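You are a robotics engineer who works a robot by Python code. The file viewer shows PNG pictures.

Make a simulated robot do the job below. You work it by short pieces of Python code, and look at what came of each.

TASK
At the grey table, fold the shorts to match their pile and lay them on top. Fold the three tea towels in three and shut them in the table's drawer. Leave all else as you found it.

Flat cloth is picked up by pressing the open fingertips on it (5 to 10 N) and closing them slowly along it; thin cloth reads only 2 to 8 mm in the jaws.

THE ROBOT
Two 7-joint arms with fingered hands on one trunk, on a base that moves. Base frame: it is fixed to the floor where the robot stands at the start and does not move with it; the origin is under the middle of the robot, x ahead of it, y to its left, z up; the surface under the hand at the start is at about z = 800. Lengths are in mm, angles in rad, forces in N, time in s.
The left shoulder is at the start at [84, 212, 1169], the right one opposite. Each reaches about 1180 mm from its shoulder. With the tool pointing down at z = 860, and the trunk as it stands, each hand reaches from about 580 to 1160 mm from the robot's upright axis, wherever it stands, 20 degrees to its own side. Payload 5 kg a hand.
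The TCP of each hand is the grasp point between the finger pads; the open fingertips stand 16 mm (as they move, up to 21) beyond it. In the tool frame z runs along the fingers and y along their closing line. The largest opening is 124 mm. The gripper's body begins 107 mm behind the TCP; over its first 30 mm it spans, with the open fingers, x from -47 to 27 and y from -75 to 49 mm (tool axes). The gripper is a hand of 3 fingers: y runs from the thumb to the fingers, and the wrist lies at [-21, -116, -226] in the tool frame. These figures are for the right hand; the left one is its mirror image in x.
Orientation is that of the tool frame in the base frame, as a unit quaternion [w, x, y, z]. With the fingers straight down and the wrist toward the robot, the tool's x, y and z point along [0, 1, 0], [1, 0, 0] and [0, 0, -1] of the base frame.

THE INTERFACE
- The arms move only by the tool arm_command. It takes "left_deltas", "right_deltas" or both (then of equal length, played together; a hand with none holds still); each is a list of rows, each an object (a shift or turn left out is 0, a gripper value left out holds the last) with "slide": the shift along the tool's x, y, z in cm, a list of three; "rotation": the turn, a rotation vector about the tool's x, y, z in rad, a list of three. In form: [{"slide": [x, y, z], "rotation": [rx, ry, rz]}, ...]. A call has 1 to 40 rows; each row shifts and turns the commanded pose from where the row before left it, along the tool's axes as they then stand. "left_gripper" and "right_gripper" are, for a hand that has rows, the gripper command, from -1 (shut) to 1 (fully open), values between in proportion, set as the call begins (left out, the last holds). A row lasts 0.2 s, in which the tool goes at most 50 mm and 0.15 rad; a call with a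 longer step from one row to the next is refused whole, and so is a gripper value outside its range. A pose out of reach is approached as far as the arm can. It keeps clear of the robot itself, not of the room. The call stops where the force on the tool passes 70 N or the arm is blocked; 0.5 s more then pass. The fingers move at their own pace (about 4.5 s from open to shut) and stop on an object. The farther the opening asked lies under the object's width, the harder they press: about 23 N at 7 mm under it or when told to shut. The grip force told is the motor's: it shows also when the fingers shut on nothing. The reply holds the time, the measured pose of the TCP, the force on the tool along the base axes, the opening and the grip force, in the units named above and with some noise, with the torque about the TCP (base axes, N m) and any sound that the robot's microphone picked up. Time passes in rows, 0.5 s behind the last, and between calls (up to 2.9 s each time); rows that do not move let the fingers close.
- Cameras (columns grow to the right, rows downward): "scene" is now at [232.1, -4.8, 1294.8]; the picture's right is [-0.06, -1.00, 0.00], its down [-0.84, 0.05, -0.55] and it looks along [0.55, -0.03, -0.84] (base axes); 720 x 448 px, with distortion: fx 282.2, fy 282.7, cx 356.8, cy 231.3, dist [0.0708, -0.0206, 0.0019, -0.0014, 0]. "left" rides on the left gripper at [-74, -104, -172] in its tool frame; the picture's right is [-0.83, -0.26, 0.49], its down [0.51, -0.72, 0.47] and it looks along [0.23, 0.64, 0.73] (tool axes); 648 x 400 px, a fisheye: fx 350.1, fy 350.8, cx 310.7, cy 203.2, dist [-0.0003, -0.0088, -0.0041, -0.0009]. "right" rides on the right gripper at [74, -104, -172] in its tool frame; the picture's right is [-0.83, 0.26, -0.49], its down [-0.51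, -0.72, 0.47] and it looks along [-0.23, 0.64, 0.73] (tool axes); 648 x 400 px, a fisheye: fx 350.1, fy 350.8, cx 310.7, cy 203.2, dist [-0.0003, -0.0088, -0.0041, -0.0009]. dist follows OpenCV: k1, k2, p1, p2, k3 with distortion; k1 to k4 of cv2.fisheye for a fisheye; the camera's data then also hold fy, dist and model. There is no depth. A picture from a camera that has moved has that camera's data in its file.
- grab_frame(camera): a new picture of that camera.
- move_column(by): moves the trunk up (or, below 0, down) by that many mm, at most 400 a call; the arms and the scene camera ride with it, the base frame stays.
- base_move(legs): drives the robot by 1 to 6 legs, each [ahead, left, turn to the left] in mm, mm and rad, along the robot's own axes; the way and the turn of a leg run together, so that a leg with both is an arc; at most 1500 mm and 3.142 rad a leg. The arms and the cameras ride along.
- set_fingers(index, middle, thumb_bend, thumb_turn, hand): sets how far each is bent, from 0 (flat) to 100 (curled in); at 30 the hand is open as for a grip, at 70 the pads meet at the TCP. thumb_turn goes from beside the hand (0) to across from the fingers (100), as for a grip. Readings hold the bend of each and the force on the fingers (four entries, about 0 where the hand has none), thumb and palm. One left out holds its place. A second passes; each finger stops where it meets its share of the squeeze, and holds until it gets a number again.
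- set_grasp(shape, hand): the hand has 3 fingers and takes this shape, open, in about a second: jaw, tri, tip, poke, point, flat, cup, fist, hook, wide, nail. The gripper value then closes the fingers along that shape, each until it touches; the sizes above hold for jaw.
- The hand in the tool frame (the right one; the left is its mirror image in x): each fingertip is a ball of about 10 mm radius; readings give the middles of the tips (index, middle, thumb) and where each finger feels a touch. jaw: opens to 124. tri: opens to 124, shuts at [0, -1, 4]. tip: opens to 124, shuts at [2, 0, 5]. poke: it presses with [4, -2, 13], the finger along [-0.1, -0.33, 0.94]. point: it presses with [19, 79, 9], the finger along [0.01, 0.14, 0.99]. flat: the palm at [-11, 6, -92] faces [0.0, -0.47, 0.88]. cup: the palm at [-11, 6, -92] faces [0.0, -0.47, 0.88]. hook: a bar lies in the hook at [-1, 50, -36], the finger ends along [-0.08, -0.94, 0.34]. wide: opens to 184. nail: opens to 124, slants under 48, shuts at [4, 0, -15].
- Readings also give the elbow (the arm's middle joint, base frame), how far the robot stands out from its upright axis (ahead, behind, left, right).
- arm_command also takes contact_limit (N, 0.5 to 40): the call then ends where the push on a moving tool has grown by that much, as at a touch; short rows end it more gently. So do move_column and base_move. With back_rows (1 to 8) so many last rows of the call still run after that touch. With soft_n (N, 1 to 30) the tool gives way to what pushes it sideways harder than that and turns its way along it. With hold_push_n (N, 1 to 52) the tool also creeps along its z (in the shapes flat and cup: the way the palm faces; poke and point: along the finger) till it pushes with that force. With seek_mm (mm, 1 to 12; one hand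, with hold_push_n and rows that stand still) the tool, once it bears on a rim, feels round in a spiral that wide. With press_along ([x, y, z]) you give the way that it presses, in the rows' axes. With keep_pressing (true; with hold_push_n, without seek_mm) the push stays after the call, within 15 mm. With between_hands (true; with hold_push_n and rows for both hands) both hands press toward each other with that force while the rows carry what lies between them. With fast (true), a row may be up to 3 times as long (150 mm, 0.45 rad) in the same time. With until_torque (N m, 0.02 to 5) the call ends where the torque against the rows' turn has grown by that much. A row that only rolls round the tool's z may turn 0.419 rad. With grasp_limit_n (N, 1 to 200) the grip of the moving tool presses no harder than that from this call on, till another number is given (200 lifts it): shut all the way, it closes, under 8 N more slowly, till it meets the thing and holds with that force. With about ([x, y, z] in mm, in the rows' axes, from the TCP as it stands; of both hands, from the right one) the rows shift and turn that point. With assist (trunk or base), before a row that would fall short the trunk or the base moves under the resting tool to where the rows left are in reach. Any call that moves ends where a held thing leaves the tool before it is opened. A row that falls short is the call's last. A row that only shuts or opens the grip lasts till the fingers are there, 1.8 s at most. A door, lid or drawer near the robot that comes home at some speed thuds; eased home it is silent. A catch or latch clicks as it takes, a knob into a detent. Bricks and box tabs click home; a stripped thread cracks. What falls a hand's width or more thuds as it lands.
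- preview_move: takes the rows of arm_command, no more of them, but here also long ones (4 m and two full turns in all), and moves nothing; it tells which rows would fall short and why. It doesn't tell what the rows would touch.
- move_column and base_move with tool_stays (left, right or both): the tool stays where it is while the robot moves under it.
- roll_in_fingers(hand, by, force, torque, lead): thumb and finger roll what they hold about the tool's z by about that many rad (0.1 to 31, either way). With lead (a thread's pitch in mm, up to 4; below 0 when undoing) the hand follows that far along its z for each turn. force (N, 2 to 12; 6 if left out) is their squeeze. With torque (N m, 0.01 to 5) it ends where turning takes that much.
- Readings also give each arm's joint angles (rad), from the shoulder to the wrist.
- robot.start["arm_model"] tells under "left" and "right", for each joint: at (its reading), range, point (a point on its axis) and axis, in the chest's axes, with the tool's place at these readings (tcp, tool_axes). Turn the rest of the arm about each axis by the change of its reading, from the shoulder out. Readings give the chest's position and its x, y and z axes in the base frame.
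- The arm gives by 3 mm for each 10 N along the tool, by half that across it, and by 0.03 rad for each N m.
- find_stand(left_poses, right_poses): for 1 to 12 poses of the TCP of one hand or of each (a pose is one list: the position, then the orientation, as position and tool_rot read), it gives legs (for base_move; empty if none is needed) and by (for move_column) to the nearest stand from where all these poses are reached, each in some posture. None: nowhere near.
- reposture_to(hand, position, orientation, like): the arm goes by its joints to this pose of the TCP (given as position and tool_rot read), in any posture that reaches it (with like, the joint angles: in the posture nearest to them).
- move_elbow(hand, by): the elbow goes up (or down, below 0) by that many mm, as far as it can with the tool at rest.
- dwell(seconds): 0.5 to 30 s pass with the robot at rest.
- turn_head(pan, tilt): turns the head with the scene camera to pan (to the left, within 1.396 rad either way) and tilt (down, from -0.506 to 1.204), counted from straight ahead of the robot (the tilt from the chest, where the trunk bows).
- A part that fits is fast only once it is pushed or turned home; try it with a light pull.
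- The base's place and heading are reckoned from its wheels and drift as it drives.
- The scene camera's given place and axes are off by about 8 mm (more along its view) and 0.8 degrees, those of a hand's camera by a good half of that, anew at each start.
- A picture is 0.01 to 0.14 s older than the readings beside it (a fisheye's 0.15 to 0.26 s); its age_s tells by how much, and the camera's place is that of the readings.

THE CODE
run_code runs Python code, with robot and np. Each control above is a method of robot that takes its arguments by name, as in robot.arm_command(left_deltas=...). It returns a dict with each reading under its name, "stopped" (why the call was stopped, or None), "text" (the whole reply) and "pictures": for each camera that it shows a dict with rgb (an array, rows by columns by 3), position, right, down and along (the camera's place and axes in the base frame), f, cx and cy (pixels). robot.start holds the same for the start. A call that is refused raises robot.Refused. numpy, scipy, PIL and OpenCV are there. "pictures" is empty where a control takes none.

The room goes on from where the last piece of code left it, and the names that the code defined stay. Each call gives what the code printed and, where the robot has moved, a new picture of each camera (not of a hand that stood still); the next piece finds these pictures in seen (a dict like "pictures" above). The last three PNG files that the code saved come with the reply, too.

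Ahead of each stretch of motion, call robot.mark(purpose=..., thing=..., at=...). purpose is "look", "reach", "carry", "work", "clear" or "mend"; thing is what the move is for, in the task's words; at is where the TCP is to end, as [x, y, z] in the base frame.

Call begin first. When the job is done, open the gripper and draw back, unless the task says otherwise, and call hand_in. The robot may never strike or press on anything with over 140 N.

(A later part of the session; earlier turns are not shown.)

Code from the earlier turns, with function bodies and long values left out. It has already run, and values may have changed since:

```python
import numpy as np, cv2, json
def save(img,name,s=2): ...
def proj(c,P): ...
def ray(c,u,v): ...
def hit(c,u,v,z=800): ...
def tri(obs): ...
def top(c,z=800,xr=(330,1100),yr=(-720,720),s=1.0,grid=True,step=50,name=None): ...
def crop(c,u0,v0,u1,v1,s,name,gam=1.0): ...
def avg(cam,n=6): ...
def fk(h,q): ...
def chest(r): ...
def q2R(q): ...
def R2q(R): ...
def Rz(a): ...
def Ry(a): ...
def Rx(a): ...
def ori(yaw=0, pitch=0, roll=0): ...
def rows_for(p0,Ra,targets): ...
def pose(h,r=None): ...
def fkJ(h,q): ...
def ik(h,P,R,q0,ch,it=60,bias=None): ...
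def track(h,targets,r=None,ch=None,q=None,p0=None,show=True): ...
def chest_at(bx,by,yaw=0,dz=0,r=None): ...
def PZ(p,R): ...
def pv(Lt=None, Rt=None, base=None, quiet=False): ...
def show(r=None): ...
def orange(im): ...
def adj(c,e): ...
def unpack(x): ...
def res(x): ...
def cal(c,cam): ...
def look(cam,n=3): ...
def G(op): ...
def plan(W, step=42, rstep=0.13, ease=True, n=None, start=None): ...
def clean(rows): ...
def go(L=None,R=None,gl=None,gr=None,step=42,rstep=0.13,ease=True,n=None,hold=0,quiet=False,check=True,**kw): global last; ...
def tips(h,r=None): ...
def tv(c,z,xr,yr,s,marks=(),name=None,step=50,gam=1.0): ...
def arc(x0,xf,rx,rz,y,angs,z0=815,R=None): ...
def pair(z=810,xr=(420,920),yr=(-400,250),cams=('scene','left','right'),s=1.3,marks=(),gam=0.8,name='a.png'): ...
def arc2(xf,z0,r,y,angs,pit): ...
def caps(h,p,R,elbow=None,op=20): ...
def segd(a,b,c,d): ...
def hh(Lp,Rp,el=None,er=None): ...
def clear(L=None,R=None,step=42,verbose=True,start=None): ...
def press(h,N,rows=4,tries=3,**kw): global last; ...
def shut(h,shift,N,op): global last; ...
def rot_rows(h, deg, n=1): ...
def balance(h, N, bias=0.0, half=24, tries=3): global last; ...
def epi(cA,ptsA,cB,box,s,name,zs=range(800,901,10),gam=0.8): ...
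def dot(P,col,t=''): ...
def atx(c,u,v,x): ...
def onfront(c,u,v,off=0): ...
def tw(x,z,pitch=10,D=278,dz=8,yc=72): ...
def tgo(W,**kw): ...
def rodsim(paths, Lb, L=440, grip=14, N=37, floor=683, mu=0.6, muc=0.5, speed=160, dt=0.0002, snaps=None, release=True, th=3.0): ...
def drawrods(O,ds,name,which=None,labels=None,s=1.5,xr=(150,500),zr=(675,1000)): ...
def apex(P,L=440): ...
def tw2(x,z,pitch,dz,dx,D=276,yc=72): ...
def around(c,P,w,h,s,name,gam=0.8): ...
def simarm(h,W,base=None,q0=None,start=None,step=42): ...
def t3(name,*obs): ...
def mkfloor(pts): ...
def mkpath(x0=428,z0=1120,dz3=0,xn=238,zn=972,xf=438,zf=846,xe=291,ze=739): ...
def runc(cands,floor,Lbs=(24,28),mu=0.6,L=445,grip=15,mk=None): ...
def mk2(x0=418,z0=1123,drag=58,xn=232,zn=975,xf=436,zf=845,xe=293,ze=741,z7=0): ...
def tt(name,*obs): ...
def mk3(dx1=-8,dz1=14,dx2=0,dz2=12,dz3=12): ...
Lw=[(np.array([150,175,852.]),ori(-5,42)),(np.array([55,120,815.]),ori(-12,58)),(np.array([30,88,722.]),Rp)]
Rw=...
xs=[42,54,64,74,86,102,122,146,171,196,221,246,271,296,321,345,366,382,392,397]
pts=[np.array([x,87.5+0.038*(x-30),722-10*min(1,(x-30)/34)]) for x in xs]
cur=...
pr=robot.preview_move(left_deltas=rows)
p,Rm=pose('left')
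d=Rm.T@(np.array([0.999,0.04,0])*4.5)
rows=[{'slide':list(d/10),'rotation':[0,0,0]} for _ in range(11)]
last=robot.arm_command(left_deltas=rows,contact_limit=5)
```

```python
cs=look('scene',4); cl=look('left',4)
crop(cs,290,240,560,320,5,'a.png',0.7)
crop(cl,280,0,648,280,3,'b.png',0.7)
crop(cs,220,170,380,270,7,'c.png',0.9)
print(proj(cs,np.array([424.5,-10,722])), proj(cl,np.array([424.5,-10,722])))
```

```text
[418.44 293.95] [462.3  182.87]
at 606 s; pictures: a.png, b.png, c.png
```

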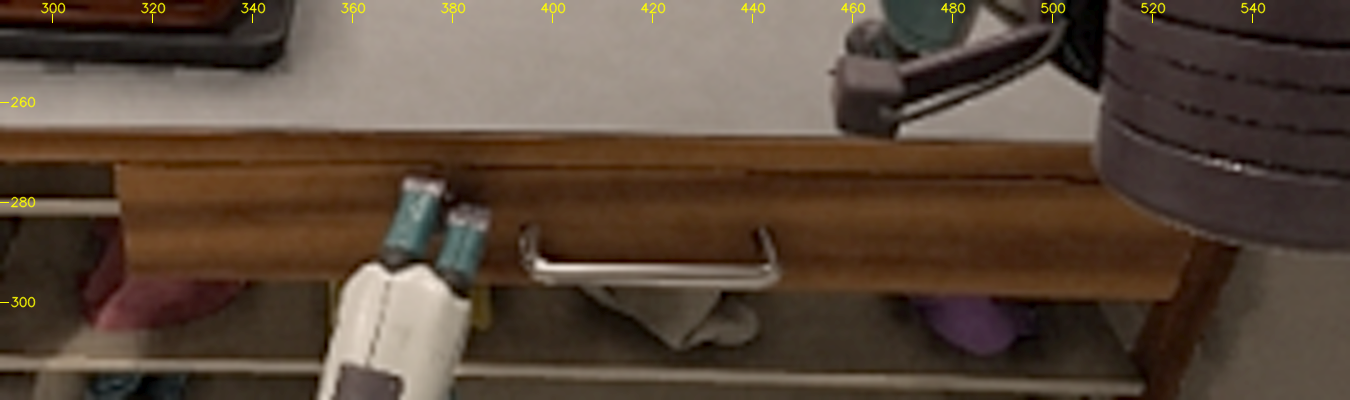

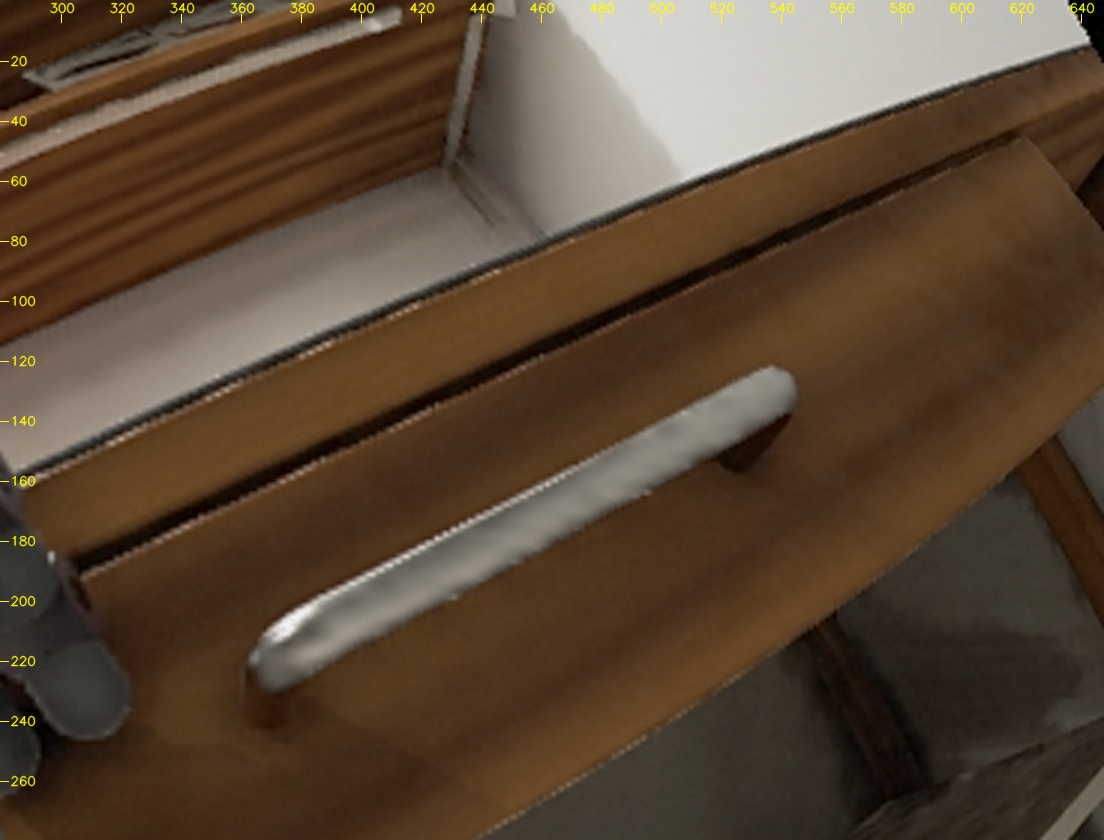

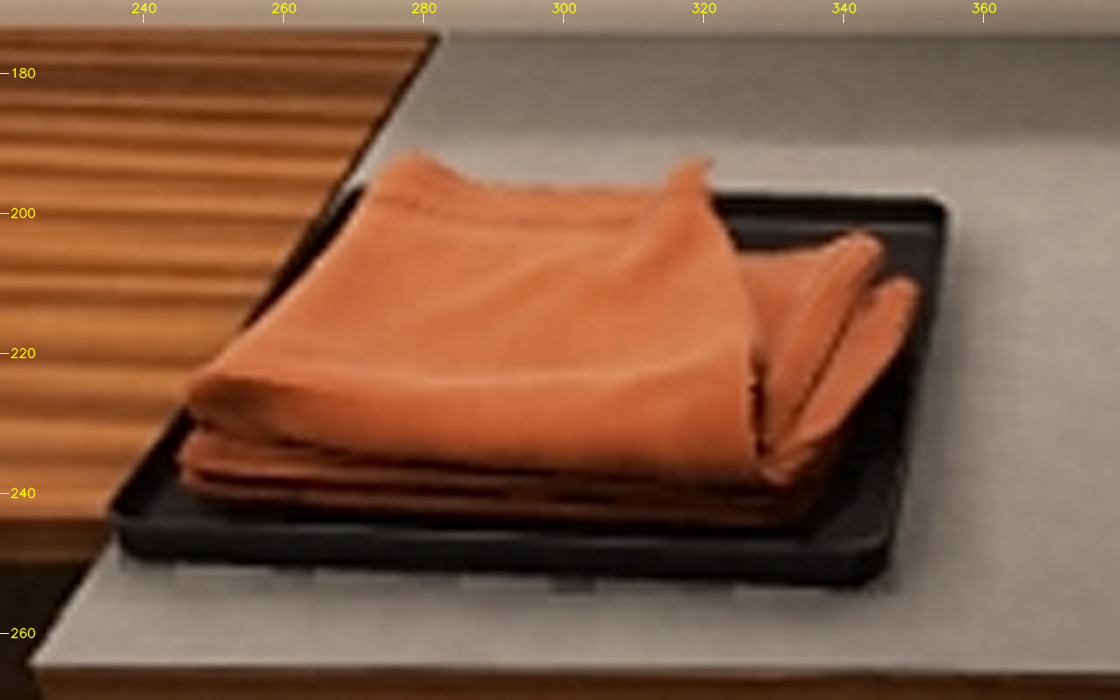

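```python
Lw=[(np.array([345.,108,725]),ori(-14,68)),(np.array([265.,165,800]),ori(-8,52)),(np.array([235.,230,885]),ori(-2,38))]
Rw=[(np.array([338.,-79,957]),ori(2.3,33)),(np.array([300.,-82,945]),ori(2.3,33)),(np.array([265.,-85,925]),ori(2.3,33))]
print(clear(Lw,Rw))
print(pv(Lw[-1],Rw[-1]))
print(simarm('right',Rw))
```

```text
hand-hand min (128, 'cam/cam') at row 9 of 9 end (128, 'cam/cam')
128
Traceback (most recent call last):
  File "code245", line 4, in <module>
    print(pv(Lw[-1],Rw[-1]))
          ~~^^^^^^^^^^^^^^^
  File "code8", line 10, in pv
    if Lt: kw['left_deltas']=rows_for(*pose('left'),tf(Lt))
                             ~~~~~~~~^^^^^^^^^^^^^^^^^^^^^^
  File "code5", line 34, in rows_for
    for pt,Rt in targets:
        ^^^^^
ValueError: too many values to unpack (expected 2)
at 606 s; pictures: none, as the robot has not moved
```

```python
Lw=[(np.array([345.,108,725]),ori(-14,68)),(np.array([265.,175,800]),ori(-8,52)),(np.array([235.,250,885]),ori(-2,38))]
print(clear(Lw,Rw))
r=pv(Lw,Rw)
try:
    print(simarm('right',Rw))
except Exception as e: print('sim',e)
try:
    print(simarm('left',Lw))
except Exception as e: print('sim',e)
```

```text
hand-hand min (147, 'cam/cam') at row 10 of 10 end (147, 'cam/cam')
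147
None every row is in reach
right [338. -79. 957.] q [ 2.15  1.09 -1.82  2.21  0.17 -1.07  1.6 ] err 0.0 elbow [ -94. -488. 1170.] ymin -488
right [300. -82. 945.] q [ 2.12  1.14 -1.83  2.3   0.12 -1.11  1.62] err 0.0 elbow [-114. -499. 1163.] ymin -499
right [265. -85. 925.] q [ 2.08  1.18 -1.86  2.37  0.04 -1.14  1.65] err 0.0 elbow [-131. -508. 1153.] ymin -508
[ 2.08  1.18 -1.86  2.37  0.04 -1.14  1.65]
left [345. 108. 725.] q [ 1.48  0.54 -1.78  1.66 -1.13 -1.26  2.15] err 0.0 elbow [-17. 562. 909.] ymin 544
left [265. 175. 800.] q [ 1.54  0.77 -1.72  2.14 -0.71 -1.33  1.79] err 0.0 elbow [-50. 652. 965.] ymin 576
left [235. 250. 885.] q [ 1.69  0.95 -1.61  2.39 -0.21 -1.41  1.61] err 0.0 elbow [ -75.  712. 1042.] ymin 661
[ 1.69  0.95 -1.61  2.39 -0.21 -1.41  1.61]
at 606 s; pictures: scene
```

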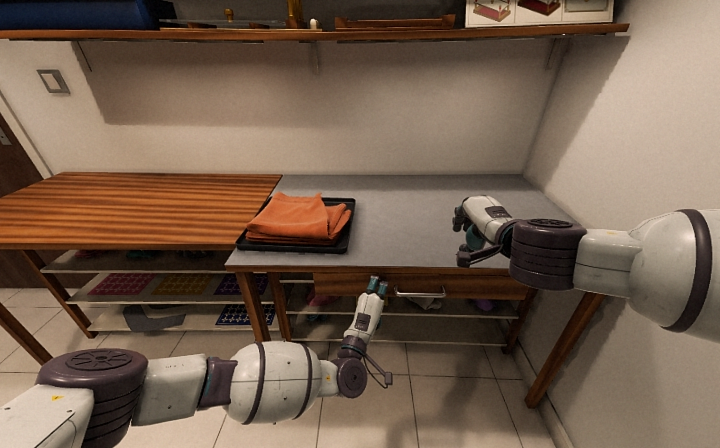

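```python
Rw=[(np.array([348.,-72,958]),ori(2.3,33)),(np.array([325.,-63,953]),ori(2.3,33)),(np.array([305.,-55,948]),ori(2.3,33))]
Lw=[(np.array([345.,108,725]),ori(-14,68)),(np.array([270.,180,800]),ori(-8,52)),(np.array([250.,265,880]),ori(-2,38))]
c=clear(Lw,Rw); simarm('right',Rw)
robot.mark(purpose='clear',thing='drawer',at=[250,265,880])
go(L=Lw,R=Rw,gl=1,gr=1,step=30)
print(last['text'])
```

```text
hand-hand min (150, 'cam/cam') at row 10 of 10 end (150, 'cam/cam')
right [348. -72. 958.] q [ 2.15  1.06 -1.82  2.19  0.18 -1.07  1.6 ] err 0.0 elbow [ -84. -481. 1171.] ymin -481
right [325. -63. 953.] q [ 2.14  1.07 -1.82  2.24  0.15 -1.12  1.62] err 0.0 elbow [ -86. -482. 1167.] ymin -482
right [305. -55. 948.] q [ 2.12  1.07 -1.83  2.29  0.13 -1.16  1.63] err 0.0 elbow [ -87. -483. 1164.] ymin -483
rows 13
t 609.6 stopped None base [-433.7, 128.9, 0.005] chest [-367.5, 130.4, 1183.4] out [810.0, 280.0, 660.0, 700.0]
  left [251.4, 265.5, 878.3] F [0.4, 0.0, -0.5] open 115.0 gf 0.0 ff [0.0, 0.0, 0.0, 0.0, 0.0, 0.0] elbow [-82.1, 720.1, 1050.9] q [1.709, 0.976, -1.625, 2.353, -0.199, -1.347, 1.628]
  right [305.0, -55.4, 947.7] F [-0.5, -0.1, 0.2] open 123.5 gf 0.1 ff [0.0, 0.1, 0.0, 0.0, 0.0, 0.1] elbow [-89.0, -484.0, 1162.0] q [2.115, 1.075, -1.817, 2.29, 0.129, -1.155, 1.63]
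  >> ["left joints allow a turn about the tool's z of: [1.571, -0.873]", "right joints allow a turn about the tool's z of: [1.571, -1.222]"]
time: 609.6
left_position: [251.4, 265.5, 878.3]
left_tool_rot: [0.232, 0.68, 0.658, 0.225]
left_contact_force: [0.4, 0.0, -0.5]
left_torque: [-0.01, -0.06, 0.01]
left_opening: 115.0
left_gripper_force: 0.0
left_shape: jaw
left_bend: [31.0, 30.0, 34.0, 97.0]
left_finger forces: [0.0, 0.0, 0.0, 0.0, 0.0, 0.0]
left_fingertips: [[-9.7, 71.6, 4.4], [16.4, 71.1, 5.6], [0.0, -73.4, 1.8]]
left_joint angles: [1.709, 0.976, -1.625, 2.353, -0.199, -1.347, 1.628]
left_elbow: [-82.1, 720.1, 1050.9]
right_position: [305.0, -55.4, 947.7]
right_tool_rot: [0.195, 0.664, 0.692, 0.206]
right_contact_force: [-0.5, -0.1, 0.2]
right_torque: [0.0, 0.0, -0.01]
right_opening: 123.5
right_gripper_force: 0.1
right_shape: jaw
right_bend: [30.0, 30.0, 30.0, 97.0]
right_finger forces: [0.0, 0.1, 0.0, 0.0, 0.0, 0.1]
right_fingertips: [[9.5, 70.2, 4.1], [-15.8, 70.8, 4.9], [0.1, -72.2, 2.1]]
right_joint angles: [2.115, 1.075, -1.817, 2.29, 0.129, -1.155, 1.63]
right_elbow: [-89.0, -484.0, 1162.0]
left joints allow a turn about the tool's z of: [1.571, -0.873]
right joints allow a turn about the tool's z of: [1.571, -1.222]
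trunk travel left (down, up): [-367.0, 197.0]
robot x, y, heading: [-433.7, 128.9, 0.005]
stands out: [810.0, 280.0, 660.0, 700.0]
chest position: [-367.5, 130.4, 1183.4]
chest axes: [[0.851, 0.0049, -0.5251], [-0.0057, 1.0, 0.0], [0.5251, 0.003, 0.8511]]
head pan, tilt: [0.052, 0.579]
at 610 s; pictures: scene, right, left
```

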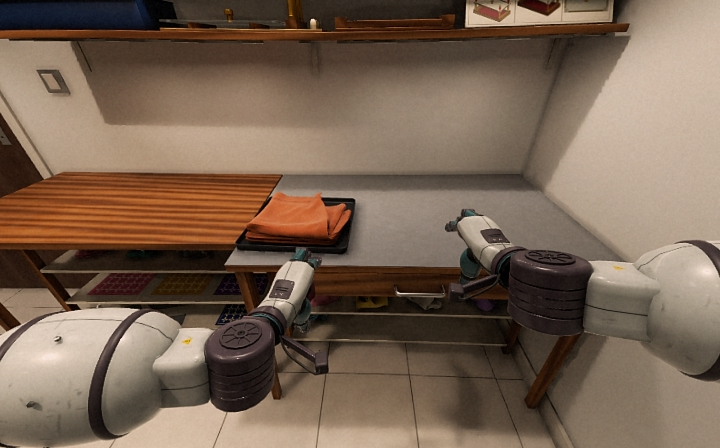

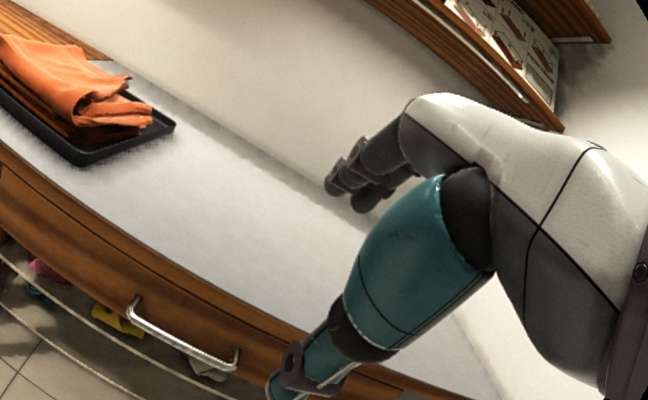

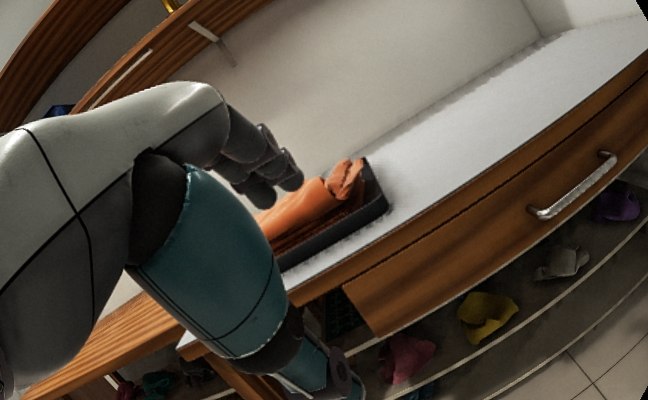

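```python
cs=look('scene',4); cr=look('right',4)
crop(cs,220,170,480,320,5,'a.png',0.8)
crop(cr,0,10,300,400,3,'b.png',0.8)
print(proj(cs,np.array([424.5,-10,722])), proj(cr,np.array([424.5,-10,722])))
```

```text
[418.41 293.93] [177.11 337.38]
at 615 s; pictures: a.png, b.png
```

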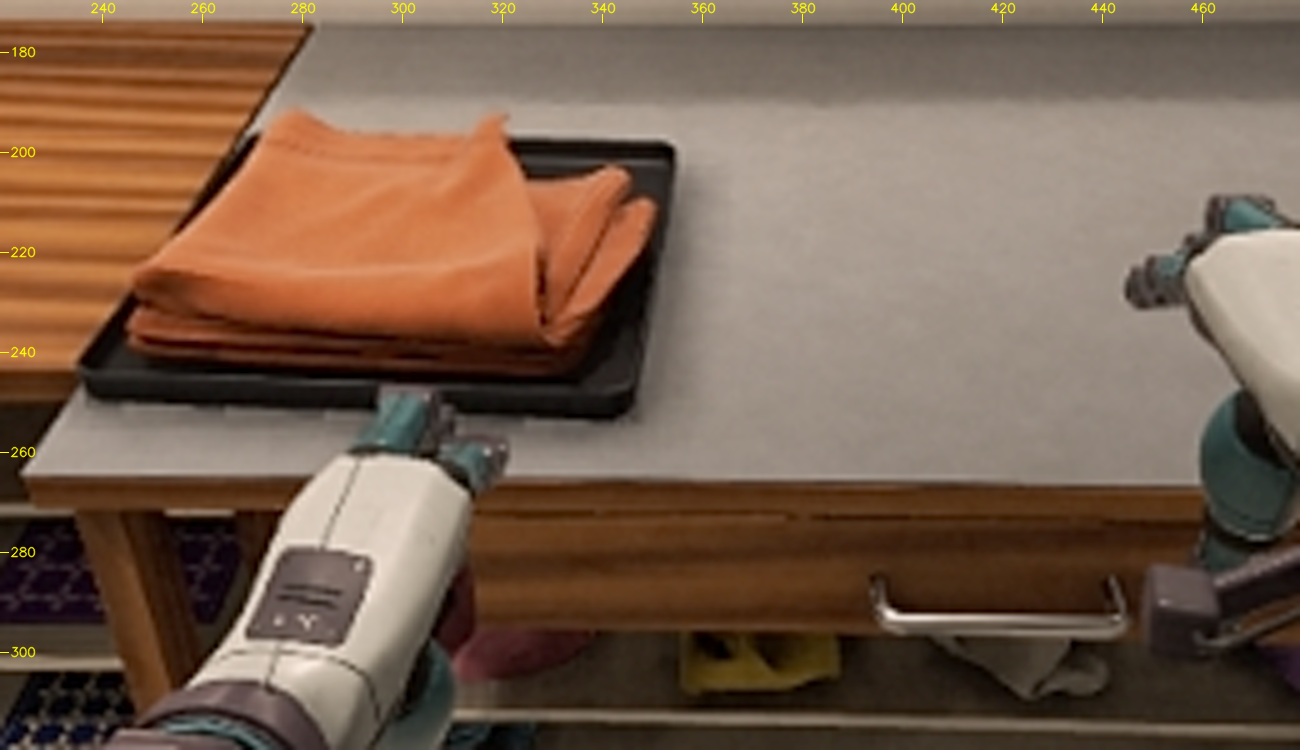

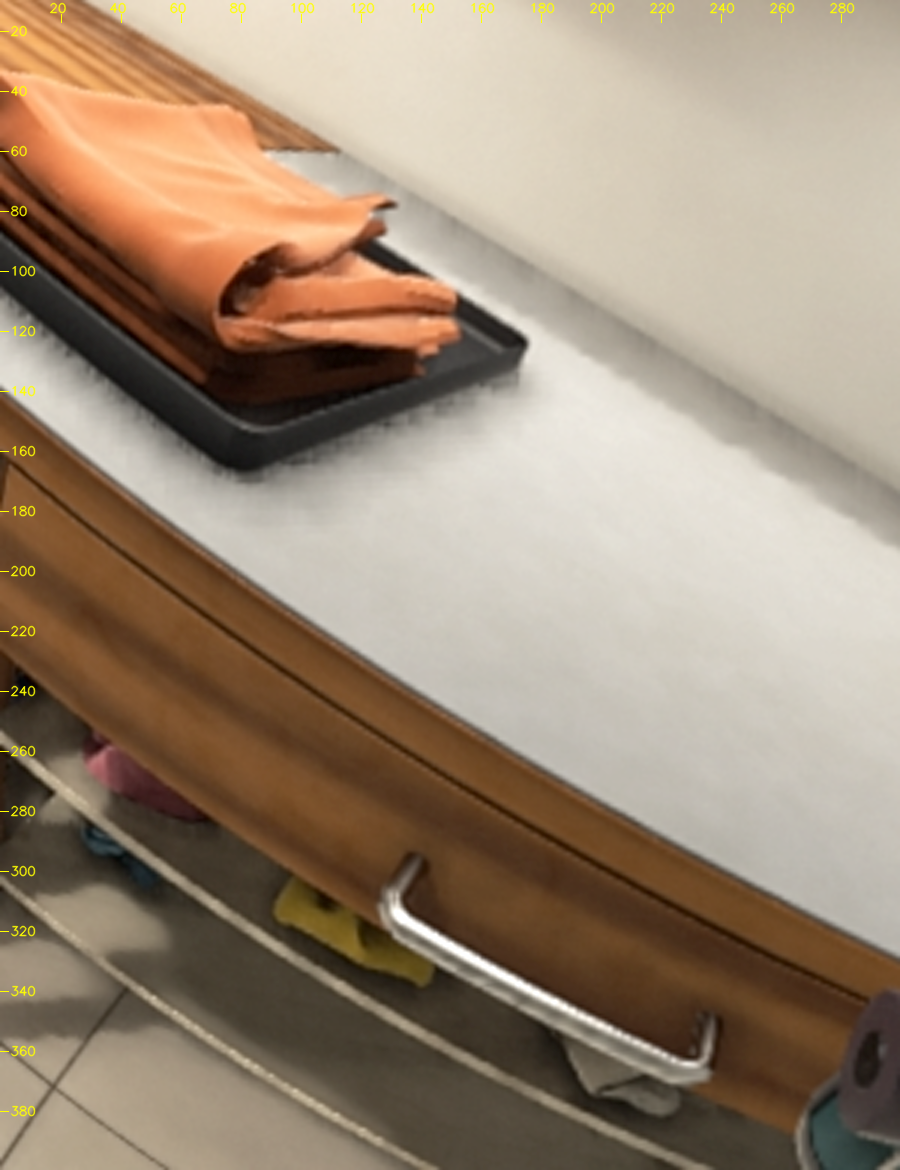

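Request:
hand_in()

```text
Handed in.
```

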